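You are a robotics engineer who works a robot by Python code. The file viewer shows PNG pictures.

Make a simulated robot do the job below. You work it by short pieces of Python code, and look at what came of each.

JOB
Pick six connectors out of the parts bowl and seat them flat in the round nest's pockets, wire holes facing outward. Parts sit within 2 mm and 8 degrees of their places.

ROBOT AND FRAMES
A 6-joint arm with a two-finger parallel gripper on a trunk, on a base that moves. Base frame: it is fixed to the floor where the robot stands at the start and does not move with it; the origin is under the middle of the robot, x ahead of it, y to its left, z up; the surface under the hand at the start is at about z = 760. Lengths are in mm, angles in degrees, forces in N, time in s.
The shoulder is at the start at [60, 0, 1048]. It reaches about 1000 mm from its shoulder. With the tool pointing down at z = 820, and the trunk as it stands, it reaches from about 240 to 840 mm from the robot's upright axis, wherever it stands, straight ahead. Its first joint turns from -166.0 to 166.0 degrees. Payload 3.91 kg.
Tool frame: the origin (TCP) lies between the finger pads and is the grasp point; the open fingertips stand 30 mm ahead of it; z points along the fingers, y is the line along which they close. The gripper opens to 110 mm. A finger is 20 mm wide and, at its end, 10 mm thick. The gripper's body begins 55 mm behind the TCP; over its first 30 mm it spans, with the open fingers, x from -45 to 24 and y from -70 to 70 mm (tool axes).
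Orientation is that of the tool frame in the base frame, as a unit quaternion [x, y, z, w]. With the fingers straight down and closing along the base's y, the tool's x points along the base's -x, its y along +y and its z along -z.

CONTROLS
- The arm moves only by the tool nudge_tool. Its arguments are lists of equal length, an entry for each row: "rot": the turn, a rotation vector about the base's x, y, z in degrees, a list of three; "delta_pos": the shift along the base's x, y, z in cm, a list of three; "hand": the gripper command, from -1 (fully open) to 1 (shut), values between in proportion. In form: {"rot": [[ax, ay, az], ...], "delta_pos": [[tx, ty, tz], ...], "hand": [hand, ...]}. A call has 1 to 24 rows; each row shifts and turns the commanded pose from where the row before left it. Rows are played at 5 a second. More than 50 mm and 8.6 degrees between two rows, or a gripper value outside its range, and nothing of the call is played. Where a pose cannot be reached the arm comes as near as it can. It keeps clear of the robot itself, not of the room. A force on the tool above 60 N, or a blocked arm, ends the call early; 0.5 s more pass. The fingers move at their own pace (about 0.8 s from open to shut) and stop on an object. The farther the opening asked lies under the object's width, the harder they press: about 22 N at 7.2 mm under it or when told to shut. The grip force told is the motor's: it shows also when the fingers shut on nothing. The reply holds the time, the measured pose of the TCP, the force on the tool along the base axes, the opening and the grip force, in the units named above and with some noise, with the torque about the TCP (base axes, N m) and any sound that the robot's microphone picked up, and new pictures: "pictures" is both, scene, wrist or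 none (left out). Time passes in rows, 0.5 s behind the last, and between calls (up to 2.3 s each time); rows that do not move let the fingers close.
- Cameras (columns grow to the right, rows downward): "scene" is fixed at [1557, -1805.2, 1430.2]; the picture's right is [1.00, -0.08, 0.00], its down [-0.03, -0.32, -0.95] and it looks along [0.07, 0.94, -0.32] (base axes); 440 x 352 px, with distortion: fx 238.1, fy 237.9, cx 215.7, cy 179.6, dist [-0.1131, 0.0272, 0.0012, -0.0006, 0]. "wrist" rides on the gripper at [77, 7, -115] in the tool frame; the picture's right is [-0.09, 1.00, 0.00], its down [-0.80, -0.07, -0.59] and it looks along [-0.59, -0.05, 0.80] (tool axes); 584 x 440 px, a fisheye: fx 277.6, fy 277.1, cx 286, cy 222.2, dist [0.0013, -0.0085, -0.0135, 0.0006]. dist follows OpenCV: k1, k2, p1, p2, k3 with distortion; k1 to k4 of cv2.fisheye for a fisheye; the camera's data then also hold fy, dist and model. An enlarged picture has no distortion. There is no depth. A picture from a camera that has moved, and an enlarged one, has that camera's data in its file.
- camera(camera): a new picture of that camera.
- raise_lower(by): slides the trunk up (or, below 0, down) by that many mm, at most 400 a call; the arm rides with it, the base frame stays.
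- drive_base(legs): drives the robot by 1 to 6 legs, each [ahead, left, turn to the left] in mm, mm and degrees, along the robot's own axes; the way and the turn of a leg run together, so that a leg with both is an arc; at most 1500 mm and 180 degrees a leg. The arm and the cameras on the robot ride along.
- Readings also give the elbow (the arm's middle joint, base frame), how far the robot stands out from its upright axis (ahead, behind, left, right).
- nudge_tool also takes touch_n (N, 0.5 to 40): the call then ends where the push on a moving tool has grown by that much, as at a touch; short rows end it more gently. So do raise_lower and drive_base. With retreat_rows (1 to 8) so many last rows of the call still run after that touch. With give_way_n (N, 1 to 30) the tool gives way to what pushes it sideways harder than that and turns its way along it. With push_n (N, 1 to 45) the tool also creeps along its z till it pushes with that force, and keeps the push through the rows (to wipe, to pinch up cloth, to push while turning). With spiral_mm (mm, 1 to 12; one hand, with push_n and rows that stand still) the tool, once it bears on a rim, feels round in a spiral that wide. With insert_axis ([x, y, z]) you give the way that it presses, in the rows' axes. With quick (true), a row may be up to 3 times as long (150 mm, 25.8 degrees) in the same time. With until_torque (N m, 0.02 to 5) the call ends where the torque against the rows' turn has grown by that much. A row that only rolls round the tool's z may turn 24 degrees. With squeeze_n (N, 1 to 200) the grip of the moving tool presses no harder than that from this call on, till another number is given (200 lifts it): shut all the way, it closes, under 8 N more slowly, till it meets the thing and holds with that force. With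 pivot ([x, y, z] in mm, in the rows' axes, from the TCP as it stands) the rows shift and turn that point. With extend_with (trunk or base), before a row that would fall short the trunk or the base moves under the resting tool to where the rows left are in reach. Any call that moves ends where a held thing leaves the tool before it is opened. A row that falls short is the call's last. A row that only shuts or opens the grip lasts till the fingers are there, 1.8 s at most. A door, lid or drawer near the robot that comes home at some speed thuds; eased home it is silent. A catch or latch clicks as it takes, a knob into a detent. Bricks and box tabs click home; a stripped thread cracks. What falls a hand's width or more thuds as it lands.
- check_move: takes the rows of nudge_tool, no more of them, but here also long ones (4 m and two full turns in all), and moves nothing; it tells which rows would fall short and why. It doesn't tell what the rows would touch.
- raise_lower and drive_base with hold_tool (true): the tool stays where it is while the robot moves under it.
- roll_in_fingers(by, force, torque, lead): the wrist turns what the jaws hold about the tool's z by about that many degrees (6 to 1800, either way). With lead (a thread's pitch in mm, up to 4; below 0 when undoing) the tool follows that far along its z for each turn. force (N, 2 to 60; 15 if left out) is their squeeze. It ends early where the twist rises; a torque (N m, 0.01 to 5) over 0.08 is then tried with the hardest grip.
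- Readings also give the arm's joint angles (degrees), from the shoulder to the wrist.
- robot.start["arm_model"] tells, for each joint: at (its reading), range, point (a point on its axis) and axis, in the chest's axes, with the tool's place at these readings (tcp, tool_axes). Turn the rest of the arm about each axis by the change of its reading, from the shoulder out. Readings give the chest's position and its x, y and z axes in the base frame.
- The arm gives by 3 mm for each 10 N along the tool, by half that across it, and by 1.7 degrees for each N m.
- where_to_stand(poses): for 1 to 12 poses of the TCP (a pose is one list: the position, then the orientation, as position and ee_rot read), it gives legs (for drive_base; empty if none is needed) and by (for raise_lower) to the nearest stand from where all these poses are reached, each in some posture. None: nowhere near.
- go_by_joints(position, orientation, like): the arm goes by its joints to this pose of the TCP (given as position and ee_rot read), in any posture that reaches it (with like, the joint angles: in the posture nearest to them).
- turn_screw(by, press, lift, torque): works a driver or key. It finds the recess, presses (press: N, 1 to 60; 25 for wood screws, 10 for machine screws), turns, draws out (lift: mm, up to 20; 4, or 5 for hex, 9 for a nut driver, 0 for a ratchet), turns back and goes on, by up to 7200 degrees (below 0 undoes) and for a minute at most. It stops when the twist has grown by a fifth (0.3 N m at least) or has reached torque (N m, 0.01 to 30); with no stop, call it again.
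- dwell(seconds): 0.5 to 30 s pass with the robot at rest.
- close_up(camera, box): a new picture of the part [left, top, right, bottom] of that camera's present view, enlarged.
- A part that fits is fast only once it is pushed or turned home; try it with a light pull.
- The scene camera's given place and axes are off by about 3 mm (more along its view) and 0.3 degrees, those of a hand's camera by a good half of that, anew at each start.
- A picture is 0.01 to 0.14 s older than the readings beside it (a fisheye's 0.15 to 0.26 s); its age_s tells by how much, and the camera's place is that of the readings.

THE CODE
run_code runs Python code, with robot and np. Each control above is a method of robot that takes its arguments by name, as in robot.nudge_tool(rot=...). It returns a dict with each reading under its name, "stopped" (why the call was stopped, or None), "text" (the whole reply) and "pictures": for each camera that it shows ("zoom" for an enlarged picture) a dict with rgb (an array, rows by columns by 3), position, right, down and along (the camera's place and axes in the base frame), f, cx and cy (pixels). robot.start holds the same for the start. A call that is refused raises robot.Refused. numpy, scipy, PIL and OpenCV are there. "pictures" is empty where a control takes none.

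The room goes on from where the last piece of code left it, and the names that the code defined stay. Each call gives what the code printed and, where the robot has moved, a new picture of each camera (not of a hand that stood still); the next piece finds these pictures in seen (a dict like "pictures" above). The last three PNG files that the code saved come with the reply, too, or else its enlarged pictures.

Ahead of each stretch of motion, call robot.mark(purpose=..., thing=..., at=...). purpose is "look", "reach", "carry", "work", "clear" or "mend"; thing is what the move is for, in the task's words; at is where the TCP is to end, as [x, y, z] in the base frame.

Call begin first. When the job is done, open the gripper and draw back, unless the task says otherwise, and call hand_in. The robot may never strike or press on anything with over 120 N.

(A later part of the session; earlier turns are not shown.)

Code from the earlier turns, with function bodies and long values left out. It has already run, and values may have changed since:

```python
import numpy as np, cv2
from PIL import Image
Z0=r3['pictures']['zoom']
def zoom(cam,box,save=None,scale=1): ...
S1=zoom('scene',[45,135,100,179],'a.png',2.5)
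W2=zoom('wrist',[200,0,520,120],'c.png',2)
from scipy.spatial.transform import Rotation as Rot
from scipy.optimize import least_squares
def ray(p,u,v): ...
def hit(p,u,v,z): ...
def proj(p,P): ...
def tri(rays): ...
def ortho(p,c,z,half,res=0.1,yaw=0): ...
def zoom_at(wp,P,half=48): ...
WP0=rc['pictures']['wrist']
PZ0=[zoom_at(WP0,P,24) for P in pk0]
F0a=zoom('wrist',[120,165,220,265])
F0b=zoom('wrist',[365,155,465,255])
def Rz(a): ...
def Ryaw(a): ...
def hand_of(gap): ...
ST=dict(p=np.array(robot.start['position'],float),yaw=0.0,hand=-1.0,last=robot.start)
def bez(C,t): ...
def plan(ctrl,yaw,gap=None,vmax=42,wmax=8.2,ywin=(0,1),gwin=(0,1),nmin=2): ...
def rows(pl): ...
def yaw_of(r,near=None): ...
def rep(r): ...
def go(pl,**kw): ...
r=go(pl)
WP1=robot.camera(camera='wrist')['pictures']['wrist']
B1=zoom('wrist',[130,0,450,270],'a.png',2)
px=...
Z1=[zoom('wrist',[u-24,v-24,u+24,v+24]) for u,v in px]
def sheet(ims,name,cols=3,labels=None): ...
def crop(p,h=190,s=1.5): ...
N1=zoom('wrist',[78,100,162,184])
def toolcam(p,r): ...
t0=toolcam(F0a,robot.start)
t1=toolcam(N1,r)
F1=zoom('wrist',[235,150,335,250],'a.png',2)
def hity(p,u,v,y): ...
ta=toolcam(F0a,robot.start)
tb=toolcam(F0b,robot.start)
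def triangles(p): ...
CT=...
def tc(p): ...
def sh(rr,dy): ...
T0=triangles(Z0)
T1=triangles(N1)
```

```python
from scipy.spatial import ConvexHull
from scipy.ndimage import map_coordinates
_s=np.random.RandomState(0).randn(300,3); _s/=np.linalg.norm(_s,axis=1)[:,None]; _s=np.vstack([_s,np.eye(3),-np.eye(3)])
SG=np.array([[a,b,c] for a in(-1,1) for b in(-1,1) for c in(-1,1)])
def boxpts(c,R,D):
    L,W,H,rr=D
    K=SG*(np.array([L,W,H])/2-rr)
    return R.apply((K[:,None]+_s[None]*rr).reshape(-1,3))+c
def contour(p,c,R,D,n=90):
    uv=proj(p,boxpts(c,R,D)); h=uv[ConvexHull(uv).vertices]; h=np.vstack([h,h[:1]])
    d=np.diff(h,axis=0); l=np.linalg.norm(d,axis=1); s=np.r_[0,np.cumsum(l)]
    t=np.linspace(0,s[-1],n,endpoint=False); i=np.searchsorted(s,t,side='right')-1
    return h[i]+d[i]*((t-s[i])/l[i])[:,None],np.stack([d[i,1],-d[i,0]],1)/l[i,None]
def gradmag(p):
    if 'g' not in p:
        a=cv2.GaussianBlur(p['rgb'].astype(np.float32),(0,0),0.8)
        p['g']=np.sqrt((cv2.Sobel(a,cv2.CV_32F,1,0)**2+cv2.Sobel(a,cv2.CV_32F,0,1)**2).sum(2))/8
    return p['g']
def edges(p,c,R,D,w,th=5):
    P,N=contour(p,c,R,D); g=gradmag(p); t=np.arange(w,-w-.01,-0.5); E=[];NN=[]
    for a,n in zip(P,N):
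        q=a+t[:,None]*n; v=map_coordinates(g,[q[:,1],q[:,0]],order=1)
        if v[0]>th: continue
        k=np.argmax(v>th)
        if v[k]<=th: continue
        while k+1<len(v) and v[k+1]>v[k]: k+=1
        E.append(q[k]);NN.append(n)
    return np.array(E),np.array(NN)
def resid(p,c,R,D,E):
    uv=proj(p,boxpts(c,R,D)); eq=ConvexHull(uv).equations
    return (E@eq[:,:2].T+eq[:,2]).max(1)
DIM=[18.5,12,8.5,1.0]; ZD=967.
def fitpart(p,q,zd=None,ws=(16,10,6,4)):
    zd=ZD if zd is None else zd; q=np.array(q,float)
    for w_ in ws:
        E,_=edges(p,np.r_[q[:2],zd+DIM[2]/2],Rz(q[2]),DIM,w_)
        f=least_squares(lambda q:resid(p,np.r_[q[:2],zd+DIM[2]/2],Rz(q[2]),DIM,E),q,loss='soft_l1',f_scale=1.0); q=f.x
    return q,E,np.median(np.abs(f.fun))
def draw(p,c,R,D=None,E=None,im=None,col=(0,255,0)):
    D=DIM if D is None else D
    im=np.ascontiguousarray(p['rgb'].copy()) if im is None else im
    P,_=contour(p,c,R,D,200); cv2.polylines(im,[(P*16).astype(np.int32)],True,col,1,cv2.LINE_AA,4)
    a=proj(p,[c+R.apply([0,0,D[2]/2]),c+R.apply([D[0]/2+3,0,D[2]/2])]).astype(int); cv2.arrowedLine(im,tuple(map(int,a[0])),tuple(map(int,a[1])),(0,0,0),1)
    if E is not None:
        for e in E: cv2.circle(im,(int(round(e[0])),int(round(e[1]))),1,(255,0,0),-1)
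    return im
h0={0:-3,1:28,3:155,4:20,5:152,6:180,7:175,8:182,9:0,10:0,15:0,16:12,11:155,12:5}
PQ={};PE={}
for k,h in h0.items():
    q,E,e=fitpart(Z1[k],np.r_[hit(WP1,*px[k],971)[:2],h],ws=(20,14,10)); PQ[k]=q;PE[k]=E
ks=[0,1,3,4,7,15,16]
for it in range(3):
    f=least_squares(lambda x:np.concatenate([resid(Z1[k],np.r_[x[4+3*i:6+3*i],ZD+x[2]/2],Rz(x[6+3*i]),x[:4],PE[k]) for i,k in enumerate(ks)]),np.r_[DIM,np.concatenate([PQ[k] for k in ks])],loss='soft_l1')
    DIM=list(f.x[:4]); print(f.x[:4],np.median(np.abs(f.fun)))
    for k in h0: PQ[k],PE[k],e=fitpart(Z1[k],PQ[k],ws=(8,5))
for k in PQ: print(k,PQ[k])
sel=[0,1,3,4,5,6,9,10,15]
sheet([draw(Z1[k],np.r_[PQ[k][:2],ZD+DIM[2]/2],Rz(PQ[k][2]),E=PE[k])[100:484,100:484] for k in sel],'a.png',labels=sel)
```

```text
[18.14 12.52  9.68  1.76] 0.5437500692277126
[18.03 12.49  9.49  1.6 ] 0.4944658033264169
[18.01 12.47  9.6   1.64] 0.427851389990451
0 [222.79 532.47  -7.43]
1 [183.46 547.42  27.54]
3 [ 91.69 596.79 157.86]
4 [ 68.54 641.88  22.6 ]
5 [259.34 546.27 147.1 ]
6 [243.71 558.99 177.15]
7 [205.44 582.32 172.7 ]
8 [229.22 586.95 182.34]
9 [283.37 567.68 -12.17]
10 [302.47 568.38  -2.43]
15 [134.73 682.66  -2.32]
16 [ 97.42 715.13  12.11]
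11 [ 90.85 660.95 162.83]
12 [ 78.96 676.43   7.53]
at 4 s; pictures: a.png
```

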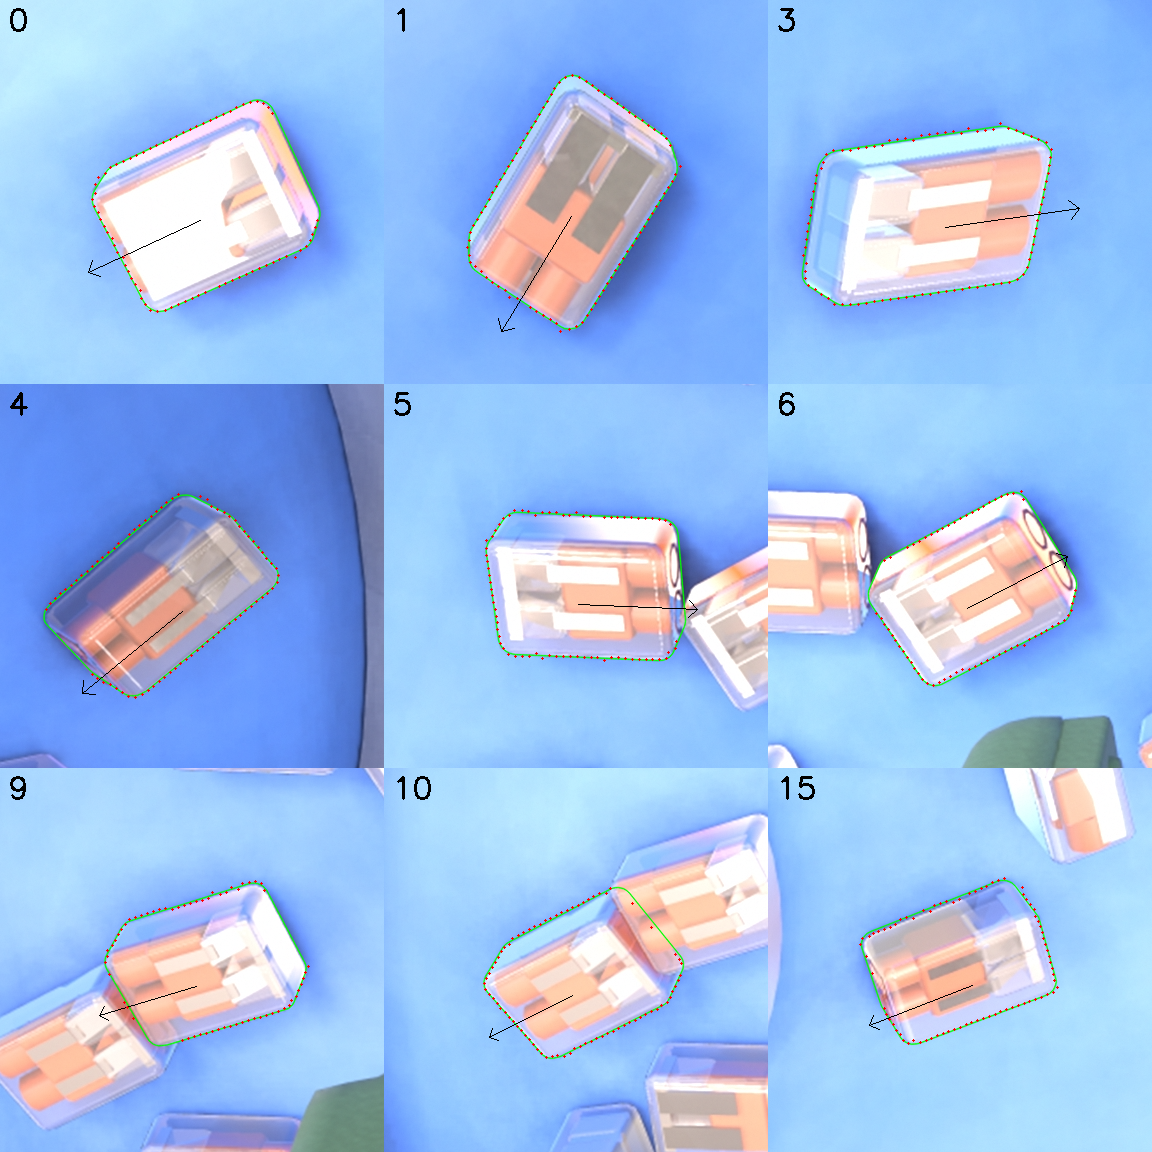

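```python
NE=dict(c=np.array([477.,474.]),z=786.,a=-12.3,R=40.2,Lo=26.,Wo=20.5,Li=20.3,Wi=14.8,h=4.)
def pocket(N,k):
    a=N['a']+180-60*k
    return np.r_[N['c']+N['R']*np.array([np.cos(np.radians(a)),np.sin(np.radians(a))]),N['z']],a
RC=np.array([[1,1],[-1,1],[-1,-1],[1,-1]])/2
def rect(c,a,L,W,dz): return Rz(a).apply(np.c_[RC*[L,W],np.full(4,dz)])+c
def pk_eq(p,N,k):
    c,a=pocket(N,k)
    o=ConvexHull(proj(p,np.vstack([rect(c,a,N['Lo'],N['Wo'],0),rect(c,a,N['Lo'],N['Wo'],N['h'])]))).equations
    i=np.vstack([ConvexHull(proj(p,rect(c,a,N['Li'],N['Wi'],dz))).equations for dz in(0,N['h'])])
    return o,i
def sd(eq,E): return (E@eq[:,:2].T+eq[:,2]).max(1)
def dark_edges(p):
    if 'de' in p: return p['de']
    a=p['rgb'].astype(np.float32); g=cv2.GaussianBlur(a.mean(2),(0,0),0.7)
    lin=(g/255)**2.2*255
    gx=cv2.Sobel(g,cv2.CV_32F,1,0)/8; gy=cv2.Sobel(g,cv2.CV_32F,0,1)/8; m=np.hypot(gx,gy)
    ys,xs=np.nonzero(cv2.Canny(g.astype(np.uint8),120,180,L2gradient=True))
    P=np.c_[xs,ys].astype(float); n=np.c_[gx[ys,xs],gy[ys,xs]]/m[ys,xs][:,None]
    S=lambda im,Q: map_coordinates(im,[Q[:,1],Q[:,0]],order=1)
    l,c,r_=S(m,P-n),S(m,P),S(m,P+n); P=P+n*np.clip(0.5*(l-r_)/(l-2*c+r_-1e-6),-1,1)[:,None]
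    dk=np.stack([S(a[...,j],P-3*n) for j in range(3)],1); br=np.stack([S(a[...,j],P+3*n) for j in range(3)],1)
    ok=(dk.mean(1)<135)&(dk[:,1]-dk[:,0]<8)&(br.min(1)>130)
    p['de']=P[ok]; return p['de']
def pk_assoc(p,N,tol,ks=range(6)):
    E=dark_edges(p); out=[]
    for k in ks:
        o,i=pk_eq(p,N,k); out.append((k,E[np.abs(sd(o,E))<tol],E[np.abs(sd(i,E))<tol]))
    return out
def pk_res(p,N,A):
    r_=[np.zeros(0)]
    for k,Eo,Ei in A:
        if len(Eo)+len(Ei)==0: continue
        o,i=pk_eq(p,N,k); r_+= [sd(o,Eo),sd(i,Ei)]
    return np.concatenate(r_)
def fitnest(ps,N,keys=('a',),tols=(1.3,0.8,0.4,0.3),ks=range(6)):
    N=dict(N)
    def mk(x):
        M=dict(N); M['c']=x[:2].copy()
        for j,k in enumerate(keys): M[k]=float(x[2+j])
        return M
    for tol in tols:
        A=[pk_assoc(p,N,max(1.5,tol*p['f']/((np.r_[N['c'],N['z']]-p['position'])@p['along'])),ks) for p in ps]
        f=least_squares(lambda x:np.concatenate([pk_res(p,mk(x),a) for p,a in zip(ps,A)]),np.r_[N['c'],[N[k] for k in keys]],loss='soft_l1',f_scale=0.5)
        N=mk(f.x)
    return N,len(f.fun),np.median(np.abs(f.fun))
Na,n,e=fitnest(PZ0,NE,('a','R','Lo','Wo','Li','Wi','h')); print(Na,n,e)
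Nb=dict(Na); Nb['c']=Na['c']+[1.8,-2.9]
Nb,n,e=fitnest([N1],Nb,('a','R','Lo','Wo','Li','Wi','h')); print(Nb,n,e)
```

```text
{'c': array([476.74, 474.74]), 'z': 786.0, 'a': -12.325085955673336, 'R': 40.21183671336165, 'Lo': 25.78329143301609, 'Wo': 20.24213991005848, 'Li': 18.952825250027455, 'Wi': 13.491657767106032, 'h': 3.9240480492904037} 17598 0.32906842808705505
{'c': array([478.26, 471.58]), 'z': 786.0, 'a': -12.357756443076939, 'R': 40.17255525584397, 'Lo': 25.82009468083028, 'Wo': 20.317973510206297, 'Li': 19.21759445218045, 'Wi': 13.591034840366227, 'h': 3.411567528319506} 2790 0.3104795893121235
at 4 s; pictures: none, as the robot has not moved
```

```python
LOG=[(robot.start,WP0),(r,WP1)]
ST['p']=np.array(r['position'],float)
def look():
    wp=robot.camera(camera='wrist')['pictures']['wrist']; LOG.append((ST['last'],wp))
    print('cam in tool',toolcam(wp,ST['last'])['position']); return wp
q=PQ[0]
robot.mark(purpose='reach',thing='first connector',at=[float(q[0]),float(q[1]),998])
r=go(plan([[q[0],q[1],1062],[q[0],q[1],1018]],q[2],gap=24,ywin=(0,0.9)))
WP2=look()
Z2={k:zoom_at(WP2,np.r_[PQ[k][:2],972],40) for k in (0,1,5,6,7,8)}
for k,p in Z2.items():
    qq,E,e=fitpart(p,PQ[k],ws=(30,20,12,6,4)); p['q']=qq;p['E']=E
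    X,d=tri([(pp['position'],(lambda v:v/np.linalg.norm(v))(np.r_[a[:2],ZD+DIM[2]/2]-pp['position'])) for pp,a in((p,qq),(Z1[k],PQ[k]))])
    print(k,qq,PQ[k],round(e,2),len(E),X,round(d[0],2))
sheet([draw(p,np.r_[p['q'][:2],ZD+DIM[2]/2],Rz(p['q'][2]),E=p['E']) for p in Z2.values()],'a.png',labels=list(Z2))
```

```text
t 6.2 pos [222.2, 534.6, 1017.8] cmd [ 222.79  532.47 1018.  ] yaw -7.22/-7.43 tilt [-0.02 -0.34] F [-1.3, 0.5, -0.6] gap 23.4 gf 0.0 stop None J [-79.8, 40.4, 0.0, 72.2, 0.0, 67.6, 87.1]
cam in tool [  78.34    6.93 -113.27]
0 [217.61 534.96  -8.46] [222.79 532.47  -7.43] 2.88 84 [225.83 533.99 956.26] 1.3
1 [179.98 549.61  26.93] [183.46 547.42  27.54] 2.11 86 [183.76 549.87 958.28] 0.95
5 [258.09 546.49 161.37] [259.34 546.27 147.1 ] 0.89 10 [260.27 546.6  969.12] 0.31
6 [238.76 560.21 177.05] [243.71 558.99 177.15] 0.27 17 [247.59 561.69 958.53] 1.19
7 [204.75 582.55 172.92] [205.44 582.32 172.7 ] 1.71 47 [205.78 583.13 969.35] 0.15
8 [224.29 587.53 184.09] [229.22 586.95 182.34] 3.05 89 [232.64 591.8  957.07] 1.29
at 6 s; pictures: scene, wrist, a.png
```

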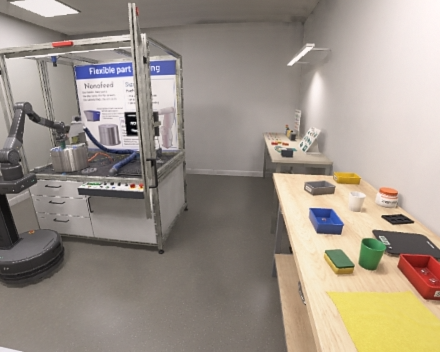

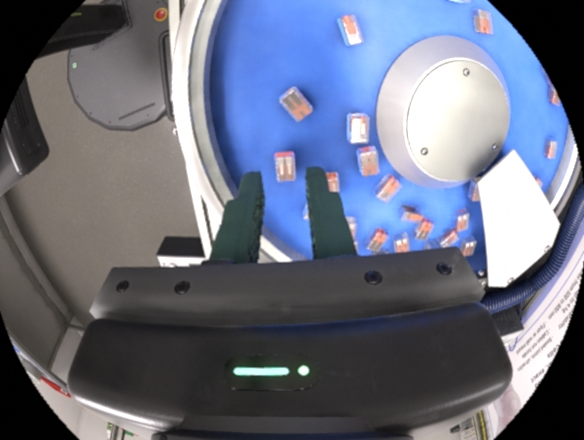

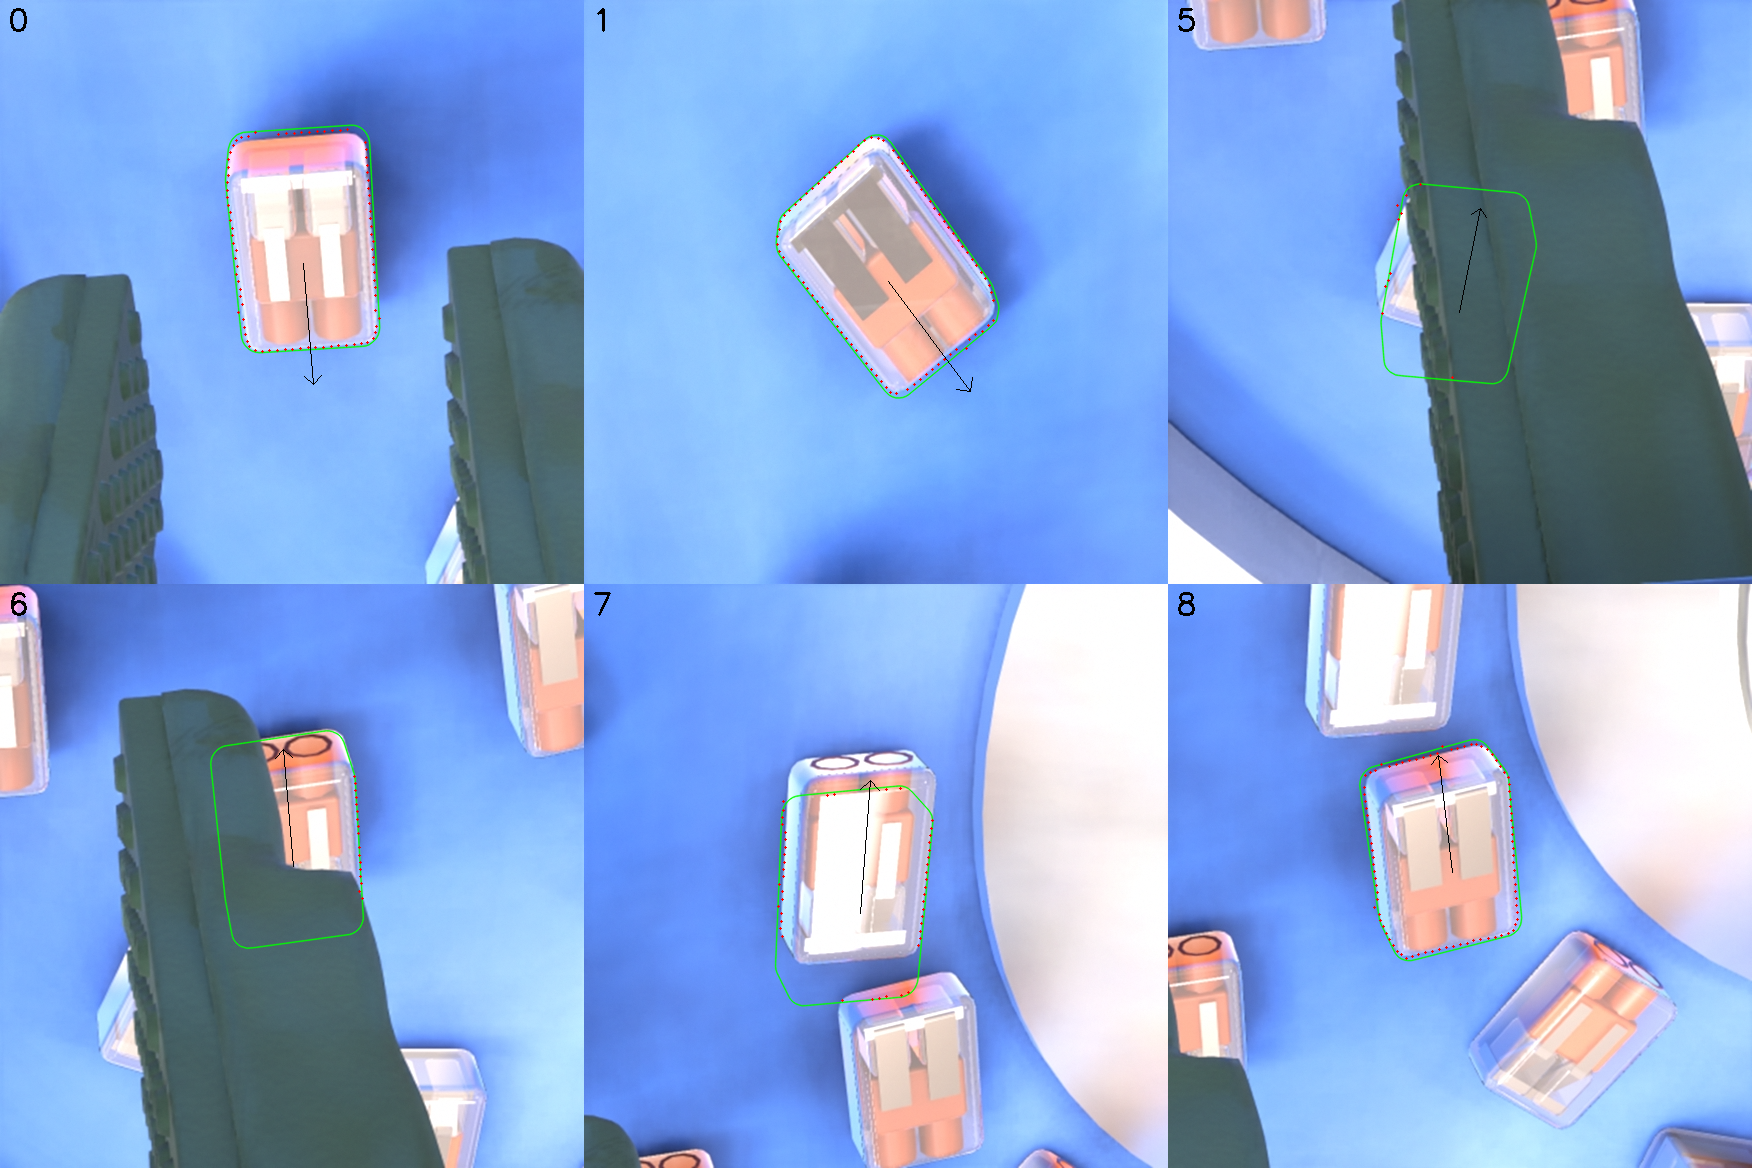

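```python
print(r['text'])
print({k:v for k,v in WP2.items() if k!='rgb'})
print({k:v for k,v in seen['wrist'].items() if k!='rgb'})
WP2b=look()
print({k:v for k,v in WP2b.items() if k!='rgb'})
Z2b={k:zoom_at(WP2,np.r_[PQ[k][:2],972],40) for k in (0,1,8)}
for k,p in Z2b.items():
    qq,E,e=fitpart(p,Z2[k]['q'],ws=(30,20,12,6,4)); p['q']=qq;p['E']=E
    print(k,qq,Z2[k]['q'],PQ[k],round(e,2),len(E),p['position'],Z2[k]['position'],p['age_s'])
sheet([draw(p,np.r_[p['q'][:2],ZD+DIM[2]/2],Rz(p['q'][2]),E=p['E']) for p in Z2b.values()],'a.png',labels=list(Z2b))
```

```text
t: 6.2
position: [222.2, 534.6, 1017.8]
ee_rot: [0.063, 0.998, -0.003, 0.0]
wrist_force: [-1.3, 0.5, -0.6]
moment: [0.0, 0.02, 0.02]
finger_gap: 23.4
grasp_force: 0.0
joint angles: [-79.8, 40.4, 0.0, 72.2, 0.0, 67.6, 87.1]
elbow: [101.6, 233.1, 1410.1]
joints allow a turn about the tool's z of: [80.0, -260.0]
trunk travel left (down, up): [-463.0, 77.0]
robot x, y, heading: [0.4, 1.0, -0.1]
stands out: [280.0, 280.0, 594.0, 280.0]
chest position: [0.4, 1.7, 1048.3]
chest axes: [[1.0, 0.0, 0.0001], [0.0, 1.0, -0.002], [-0.0001, 0.002, 1.0]]
{'position': array([ 145.4,  552. , 1131. ]), 'right': array([ 0.22,  0.98, -0.  ]), 'down': array([ 0.79, -0.17,  0.59]), 'along': array([ 0.58, -0.13, -0.8 ]), 'f': 277.6, 'cx': 286.0, 'cy': 222.2, 'fy': 277.1, 'dist': array([ 0.  , -0.01, -0.01,  0.  ]), 'model': 'fisheye', 'age_s': 0.223}
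{'position': array([ 145.4,  552. , 1131. ]), 'right': array([ 0.22,  0.98, -0.  ]), 'down': array([ 0.79, -0.17,  0.59]), 'along': array([ 0.58, -0.13, -0.8 ]), 'f': 277.6, 'cx': 286.0, 'cy': 222.2, 'fy': 277.1, 'dist': array([ 0.  , -0.01, -0.01,  0.  ]), 'model': 'fisheye', 'age_s': 0.223}
cam in tool [  78.34    6.93 -113.27]
{'position': array([ 145.4,  552. , 1131. ]), 'right': array([ 0.22,  0.98, -0.  ]), 'down': array([ 0.79, -0.17,  0.59]), 'along': array([ 0.58, -0.13, -0.8 ]), 'f': 277.6, 'cx': 286.0, 'cy': 222.2, 'fy': 277.1, 'dist': array([ 0.  , -0.01, -0.01,  0.  ]), 'model': 'fisheye', 'age_s': 0.223}
0 [217.54 534.95  -8.47] [217.61 534.96  -8.46] [222.79 532.47  -7.43] 2.57 86 [ 145.4  552.  1131. ] [ 145.4  552.  1131. ] 0.223
1 [179.96 549.61  26.44] [179.98 549.61  26.93] [183.46 547.42  27.54] 2.01 86 [ 145.4  552.  1131. ] [ 145.4  552.  1131. ] 0.223
8 [224.26 587.55 184.27] [224.29 587.53 184.09] [229.22 586.95 182.34] 2.79 90 [ 145.4  552.  1131. ] [ 145.4  552.  1131. ] 0.223
at 6 s; pictures: a.png
```

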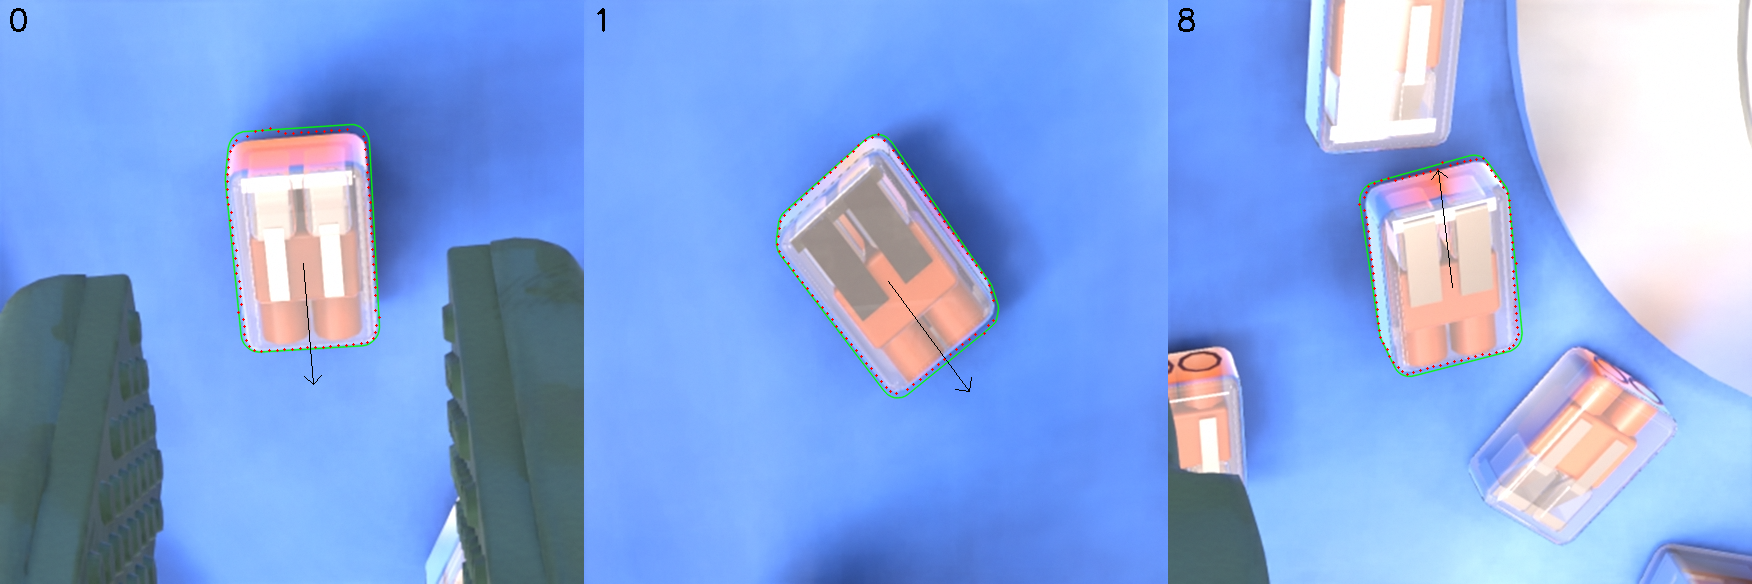

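```python
def settle(s=0.5):
    r=robot.dwell(seconds=s); ST['last']=r; rep(r); return r
r=settle(); WP2b=look(); print(WP2b['position'])
Z2b={k:zoom_at(WP2,np.r_[PQ[k][:2],972],40) for k in (0,1,8)}
for k,p in Z2b.items():
    qq,E,e=fitpart(p,Z2[k]['q'],ws=(30,20,12,6,4)); p['q']=qq;p['E']=E
    print(k,qq,Z2[k]['q'],PQ[k],round(e,2),len(E),p['position'],Z2[k]['position'],p['age_s'])
sheet([draw(p,np.r_[p['q'][:2],ZD+DIM[2]/2],Rz(p['q'][2]),E=p['E']) for p in Z2b.values()],'a.png',labels=list(Z2b))
```

```text
t 6.7 pos [222.1, 534.5, 1018.1] cmd [ 222.79  532.47 1018.  ] yaw -7.11/-7.43 tilt [-0.02 -0.34] F [-0.3, -0.1, 0.5] gap 23.4 gf 0.2 stop None J [-79.8, 40.3, 0.0, 72.2, 0.0, 67.6, 87.0]
cam in tool [  78.3     6.88 -113.17]
[ 145.3  551.7 1131.2]
0 [220.08 534.35  -7.77] [217.61 534.96  -8.46] [222.79 532.47  -7.43] 1.63 83 [ 145.3  551.7 1131.2] [ 145.4  552.  1131. ] 0.232
1 [181.02 549.27  27.39] [179.98 549.61  26.93] [183.46 547.42  27.54] 0.51 86 [ 145.3  551.7 1131.2] [ 145.4  552.  1131. ] 0.232
8 [226.61 588.42 182.68] [224.29 587.53 184.09] [229.22 586.95 182.34] 0.97 87 [ 145.3  551.7 1131.2] [ 145.4  552.  1131. ] 0.232
at 7 s; pictures: scene, wrist, a.png
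```

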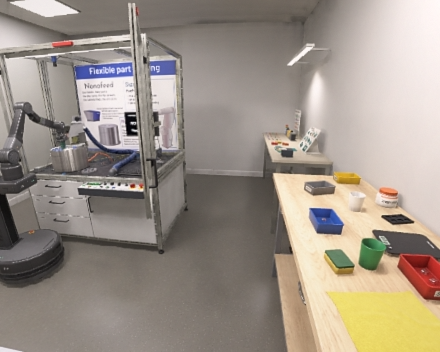

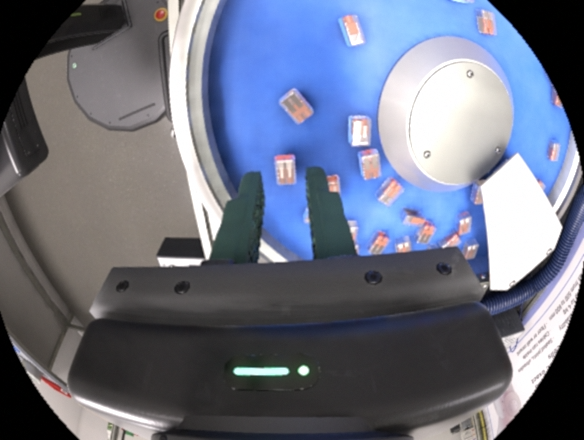

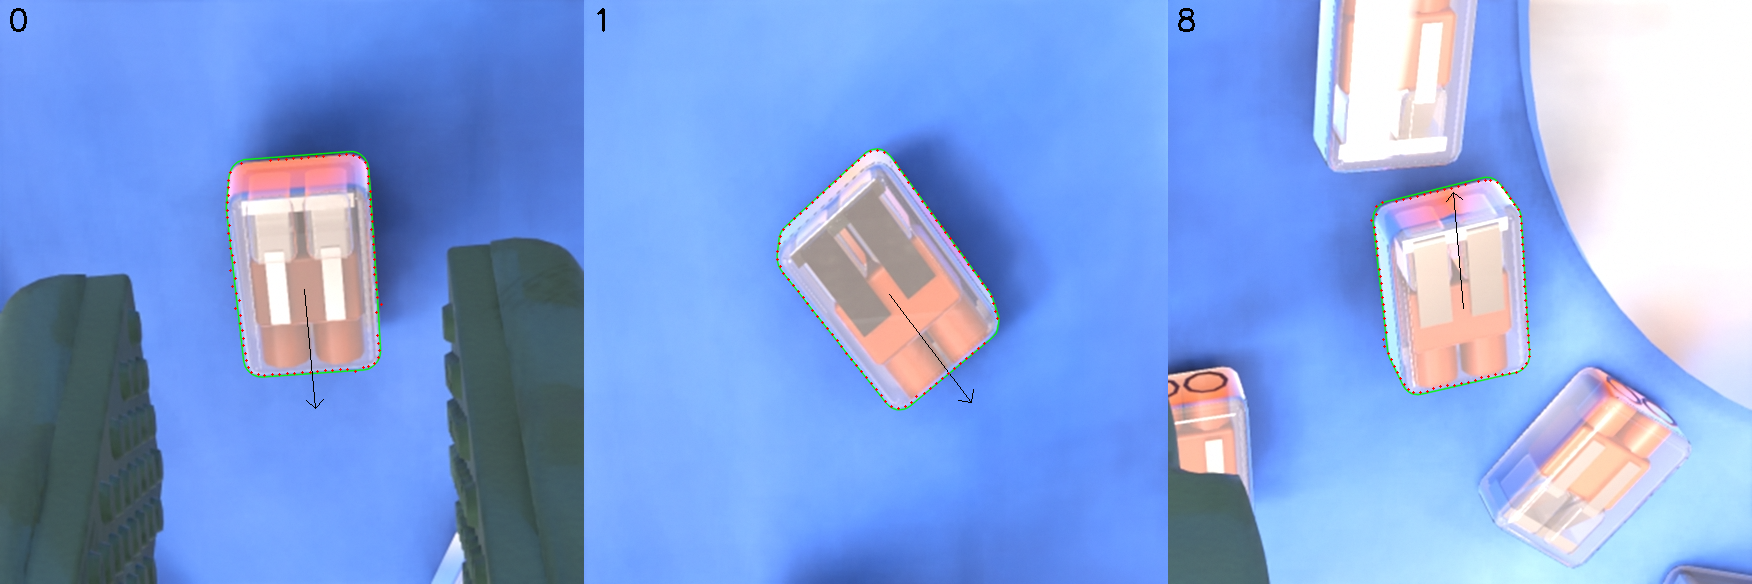

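```python
MT=Rot.from_matrix(np.stack([CT['right'],CT['down'],CT['along']],1))
def Rtool(p): return Rot.from_matrix(np.stack([p['right'],p['down'],p['along']],1))*MT.inv()
def own(p,r=None):
    r=ST['last'] if r is None else r
    q=dict(p); q['given']=p['position']; q['tcp']=np.array(r['position'],float); q['position']=q['tcp']+Rtool(p).apply(CT['position']); return q
p=own(Z2b[0]); q,E,e=fitpart(p,Z2b[0]['q']+[2,0,0]); print(q)
V2b={k:own(v) for k,v in Z2b.items()}
def steps(ds,gap=None,dyaw=None):
    ds=np.array(ds,float); Pp=ST['p']+np.vstack([[0,0,0],np.cumsum(ds,0)])
    Yy=ST['yaw']+np.r_[0,np.cumsum(np.zeros(len(ds)) if dyaw is None else dyaw)]
    return Pp,Yy,[ST['hand'] if gap is None else hand_of(gap)]*len(ds)
robot.mark(purpose='reach',thing='first connector',at=[222.3,534.3,996])
r=go(steps([[0.1,-0.1,-5]]*3+[[0,0,-3]]+[[0,0,-1.0]]*14),touch_n=2.5)
```

```text
[222.44 534.34  -7.79]
t: 9.9
position: [222.1, 534.4, 993.3]
ee_rot: [0.062, 0.998, -0.003, 0.0]
wrist_force: [0.5, -0.3, 0.5]
moment: [-0.02, 0.0, -0.04]
finger_gap: 23.4
grasp_force: 0.1
joint angles: [-79.8, 42.1, 0.0, 73.6, 0.0, 64.5, 87.0]
elbow: [102.7, 245.3, 1402.5]
joints allow a turn about the tool's z of: [80.0, -260.0]
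trunk travel left (down, up): [-463.0, 77.0]
robot x, y, heading: [0.4, 1.0, -0.1]
stands out: [280.0, 280.0, 595.0, 280.0]
chest position: [0.4, 1.6, 1048.2]
chest axes: [[1.0, 0.0, 0.0001], [0.0, 1.0, -0.0019], [-0.0001, 0.0019, 1.0]]
stopped in row 14: the force on the tool changed by as much as was asked; the commanded pose now lies on the row's line, as far along as the tool got
t 9.9 pos [222.1, 534.4, 993.3] cmd [222.1 534.4 993.3] yaw -7.11/-7.11 tilt [-0.02 -0.34] F [0.5, -0.3, 0.5] gap 23.4 gf 0.1 stop stopped in row 14: the force on the tool changed by as much as was asked; the commanded pose now lies on the row's line, as far along as the tool got J [-79.8, 42.1, 0.0, 73.6, 0.0, 64.5, 87.0]
at 10 s; pictures: scene, wrist
```

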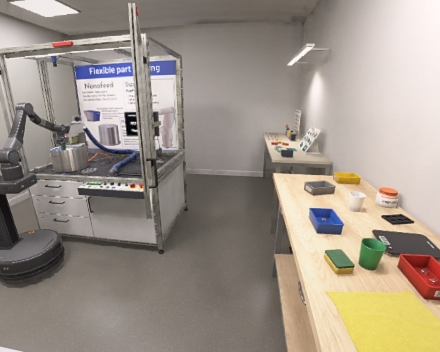

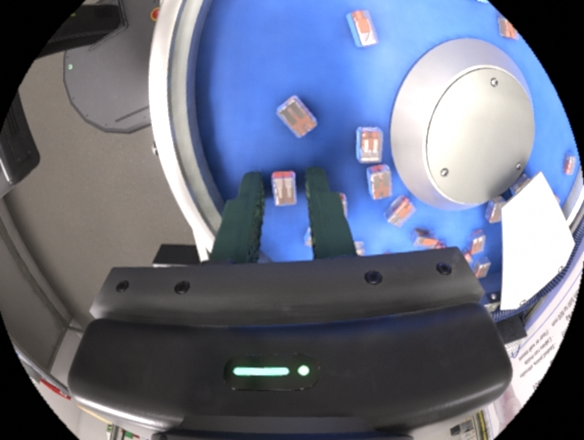

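```python
WP3=look()
G3=own(zoom('wrist',[245,150,325,230]))
V3={0:G3,1:own(zoom_at(WP3,np.r_[Z2b[1]['q'][:2],972],40)),8:own(zoom_at(WP3,np.r_[Z2b[8]['q'][:2],972],40))}
for k in V3:
    qa,Ea,_=fitpart(V2b[k],Z2b[k]['q']+[2,0,0]); qb,Eb,e=fitpart(V3[k],qa); V3[k]['q']=qb;V3[k]['E']=Eb
    X,d=tri([(pp['position'],(lambda v:v/np.linalg.norm(v))(np.r_[a[:2],ZD+DIM[2]/2]-pp['position'])) for pp,a in((V2b[k],qa),(V3[k],qb))])
    print(k,qa,qb,round(e,2),X,round(d[0],2))
sheet([draw(p,np.r_[p['q'][:2],ZD+DIM[2]/2],Rz(p['q'][2]),E=p['E']) for p in V3.values()],'a.png',labels=list(V3))
Image.fromarray(G3['rgb']).resize((1168,1168),Image.BICUBIC).save('b.png')
```

```text
cam in tool [  78.3     6.88 -114.67]
0 [222.44 534.34  -7.79] [222.21 533.72  -7.2 ] 0.65 [222.59 533.97 971.29] 0.33
1 [182.85 549.4   27.59] [182.64 548.74  27.63] 0.46 [183.24 549.03 969.78] 0.34
8 [229.04 589.06 182.35] [228.64 588.38 182.67] 0.51 [232.46 590.35 965.27] 0.23
at 10 s; pictures: a.png, b.png
```

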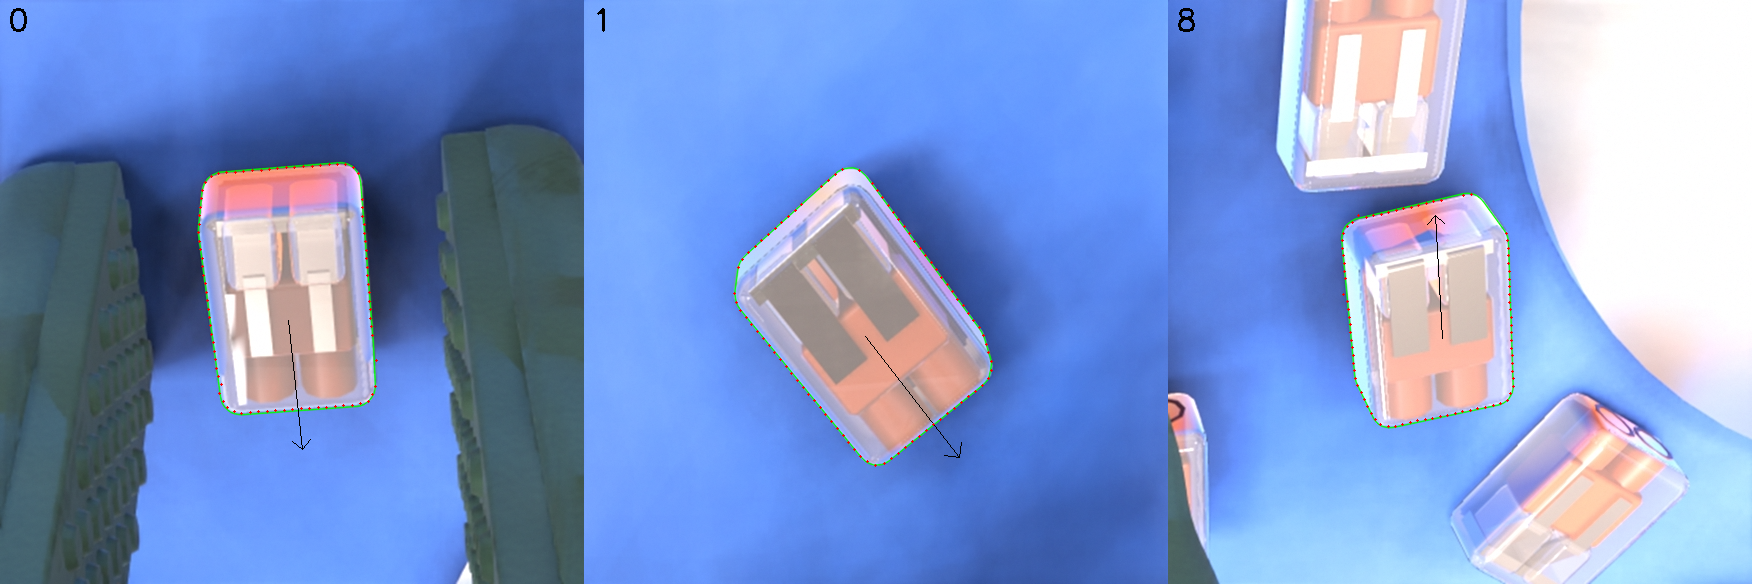

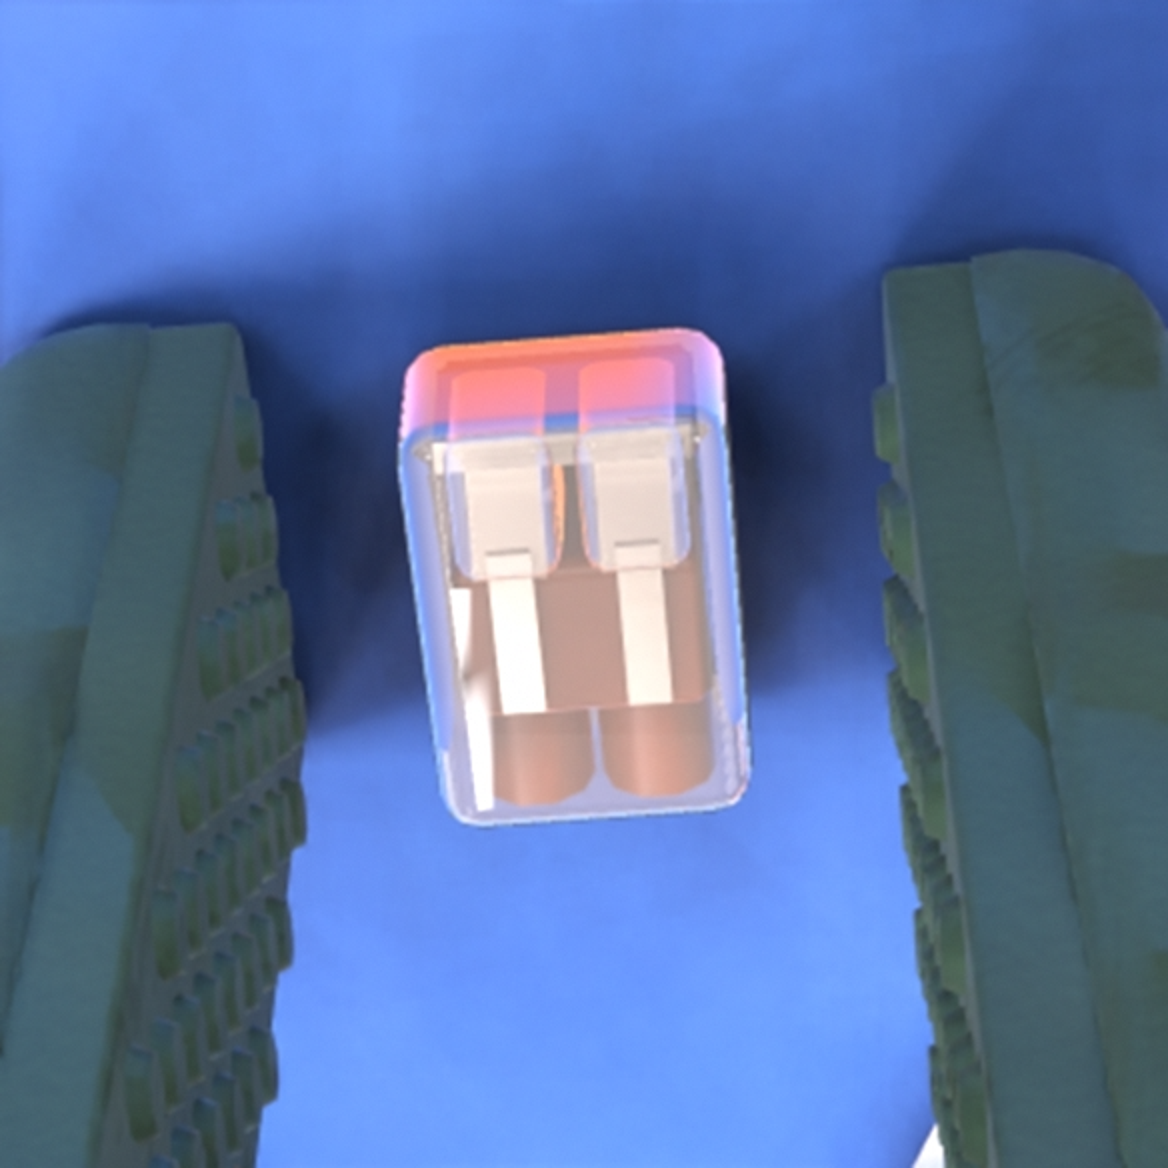

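```python
robot.mark(purpose='reach',thing='first connector',at=[222.1,534.1,997.2])
r=go(steps([[0,-0.3,3.9]]))
if abs(r['position'][2]-997.2)<0.8:
    r=go(steps([[0,0,0]],gap=0),squeeze_n=12)
    G=own(zoom('wrist',[255,160,315,220]))
    q,E,e=fitpart(G,V3[0]['q']); print(q,e,len(E))
    Image.fromarray(draw(G,np.r_[q[:2],ZD+DIM[2]/2],Rz(q[2]),E=E)).resize((1168,1168),Image.BICUBIC).save('a.png')
```

```text
t 10.4 pos [222.8, 534.5, 997.5] cmd [222.1 534.1 997.2] yaw -7.11/-7.11 tilt [-0.02 -0.34] F [0.7, -0.6, -0.9] gap 23.4 gf 0.0 stop None J [-79.7, 41.8, 0.0, 73.4, 0.0, 64.9, 86.9]
t 12.4 pos [222.4, 534.5, 997.7] cmd [222.1 534.1 997.2] yaw -7.11/-7.11 tilt [ 0.1  -0.24] F [-0.2, -0.2, -0.2] gap 12.0 gf 8.8 stop None J [-79.7, 41.8, 0.0, 73.5, 0.0, 64.8, 87.0]
[222.67 534.09  -6.9 ] 0.5552572994932348 38
at 12 s; pictures: scene, wrist, a.png
```

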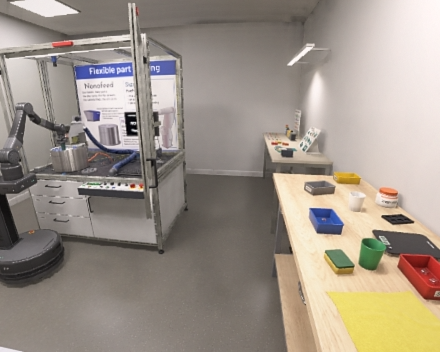

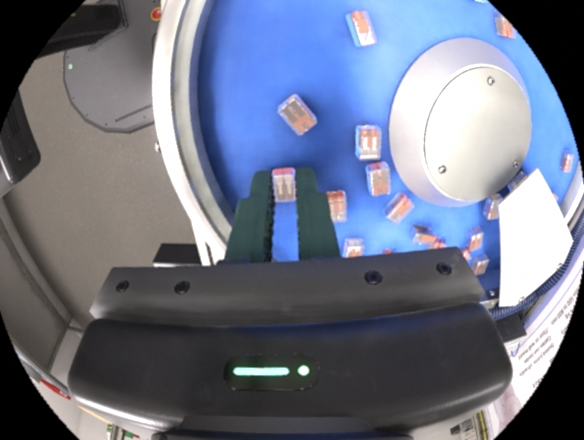

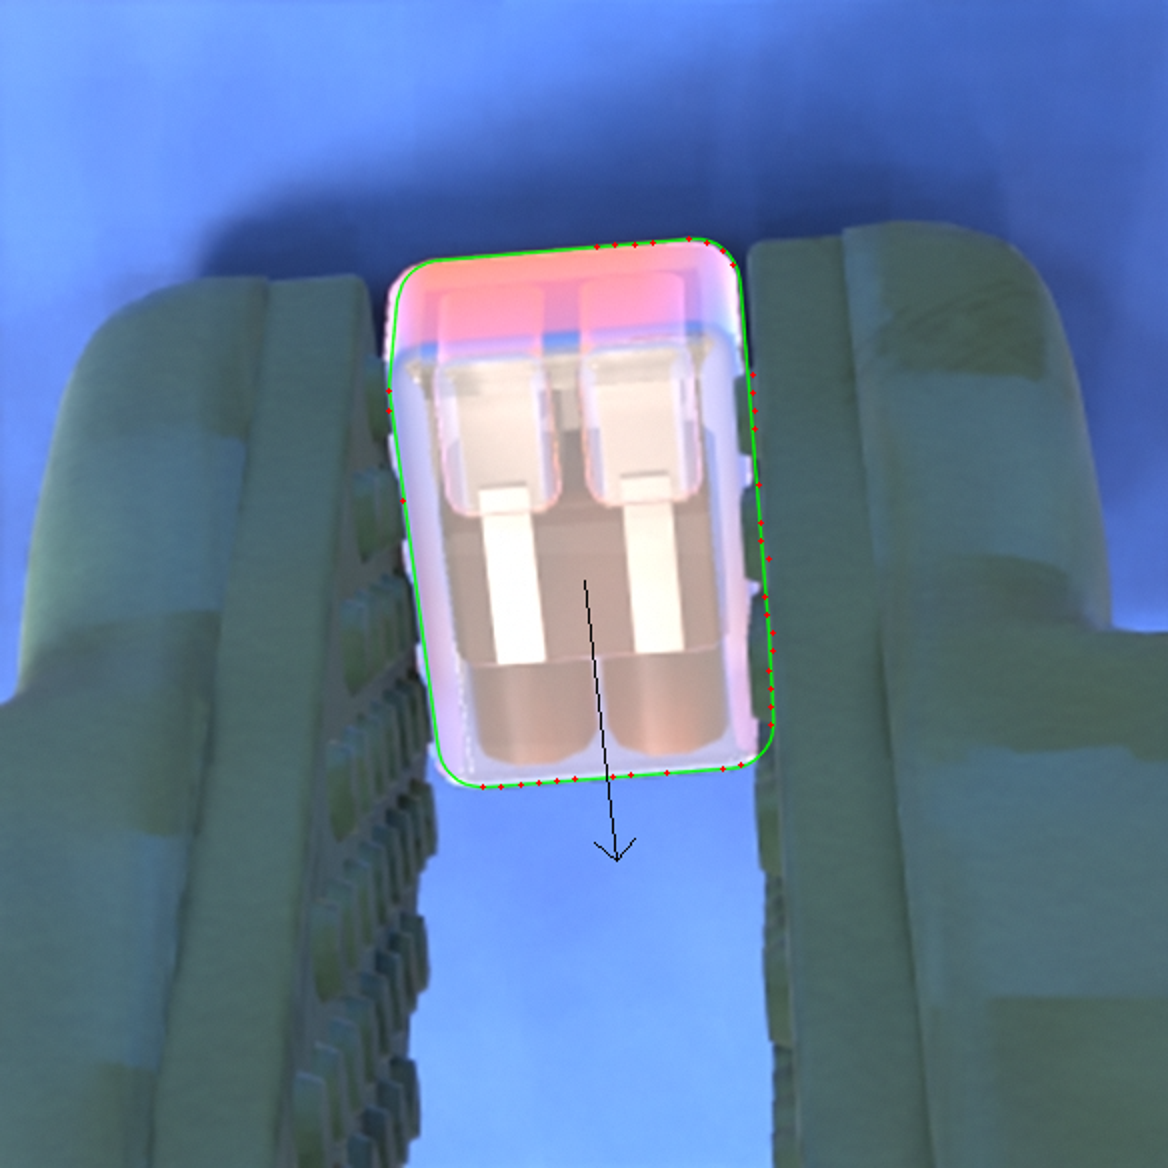

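```python
BC=np.array([208.,652.])
GP=np.array([[x,y,z] for x in(-10,10) for y in(-22,0,22) for z in(31,0)]+[[x,y,-55] for x in(-45,-10,24) for y in(-70,-35,0,35,70)]+[[x,y,-95] for x in (77,102) for y in(-12,7,26)],float)
def clearance(pl):
    Pp,Yy,_=pl; out=[]
    for i in range(len(Pp)-1):
        m=1e9
        for t in (0.25,.5,.75,1):
            X=Ryaw(Yy[i]*(1-t)+Yy[i+1]*t).apply(GP)+Pp[i]*(1-t)+Pp[i+1]*t
            rr=np.linalg.norm(X[:,:2]-BC,axis=1)
            m=min(m,np.hypot(np.maximum(0,np.maximum(rr-177,152-rr)),np.maximum(0,X[:,2]-995)).min())
        out.append(m)
    return np.array(out)
def tail(pl):
    Pp,Yy,H=pl
    return np.vstack([Pp[:-1],Pp[-1]-0.2*(Pp[-1]-Pp[-2]),Pp[-1],Pp[-1]]),np.r_[Yy,Yy[-1],Yy[-1]],H+[H[-1]]*2
def intool(p,q):
    return Rtool(p).inv().apply(np.r_[q[:2],ZD+DIM[2]/2]-p['tcp'])
HELD=intool(G,q); HELD[1]=-0.55; print(HELD); GH=G
NEST=dict(Na); s_=40/Na['R']
for k in('R','Lo','Wo','Li','Wi','h'): NEST[k]=Na[k]*s_
NEST['c']=np.array([475.2,474.9]); NEST['z']=788.
c,a=pocket(NEST,3)
pl=tail(plan([[222,534,1090],[380,495,1100],[c[0],c[1],1060],[c[0],c[1],832]],a,ywin=(0.2,0.8)))
cl=clearance(pl); print(len(pl[2]),cl)
if cl.min()>10:
    robot.mark(purpose='carry',thing='first connector',at=[float(c[0]),float(c[1]),818])
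    r=go(pl); WP4=look()
    N4=own(zoom('wrist',[165,10,405,250])); G4=own(zoom('wrist',[255,160,315,220]))
    sheet([N4['rgb'],G4['rgb'],GH['rgb']],'a.png')
```

```text
[-0.34 -0.55 25.9 ]
16 [ 8.73  5.72 18.31 36.59 43.14 43.05 56.75 81.49 98.89 79.36 70.26 70.03
 74.69 76.18 76.33 76.36]
at 12 s; pictures: none, as the robot has not moved
```

```python
pl=tail(plan([[222,540,1075],[225,545,1090],[440,490,1080],[c[0],c[1],1030],[c[0],c[1],832]],a,ywin=(0.2,0.8)))
cl=clearance(pl); print(len(pl[2]),cl)
if cl.min()>7:
    robot.mark(purpose='carry',thing='first connector',at=[float(c[0]),float(c[1]),818])
    r=go(pl); WP4=look()
    N4=own(zoom('wrist',[165,10,405,250])); G4=own(zoom('wrist',[255,160,315,220]))
    sheet([N4['rgb'],G4['rgb'],GH['rgb']],'a.png')
```

```text
16 [ 9.72 10.68 23.8  40.27 39.54 36.25 45.24 72.1  98.22 79.69 70.64 70.24
 74.81 76.2  76.33 76.36]
t 16.4 pos [513.6, 466.5, 832.7] cmd [514.28 466.36 832.  ] yaw -12.74/-12.33 tilt [-0.14 -0.22] F [0.5, -1.2, 0.2] gap 11.9 gf 10.5 stop None J [-51.4, 65.2, 0.0, 57.2, 0.0, 57.6, 64.1]
cam in tool [  75.3     7.55 -114.12]
at 16 s; pictures: scene, wrist, a.png
```

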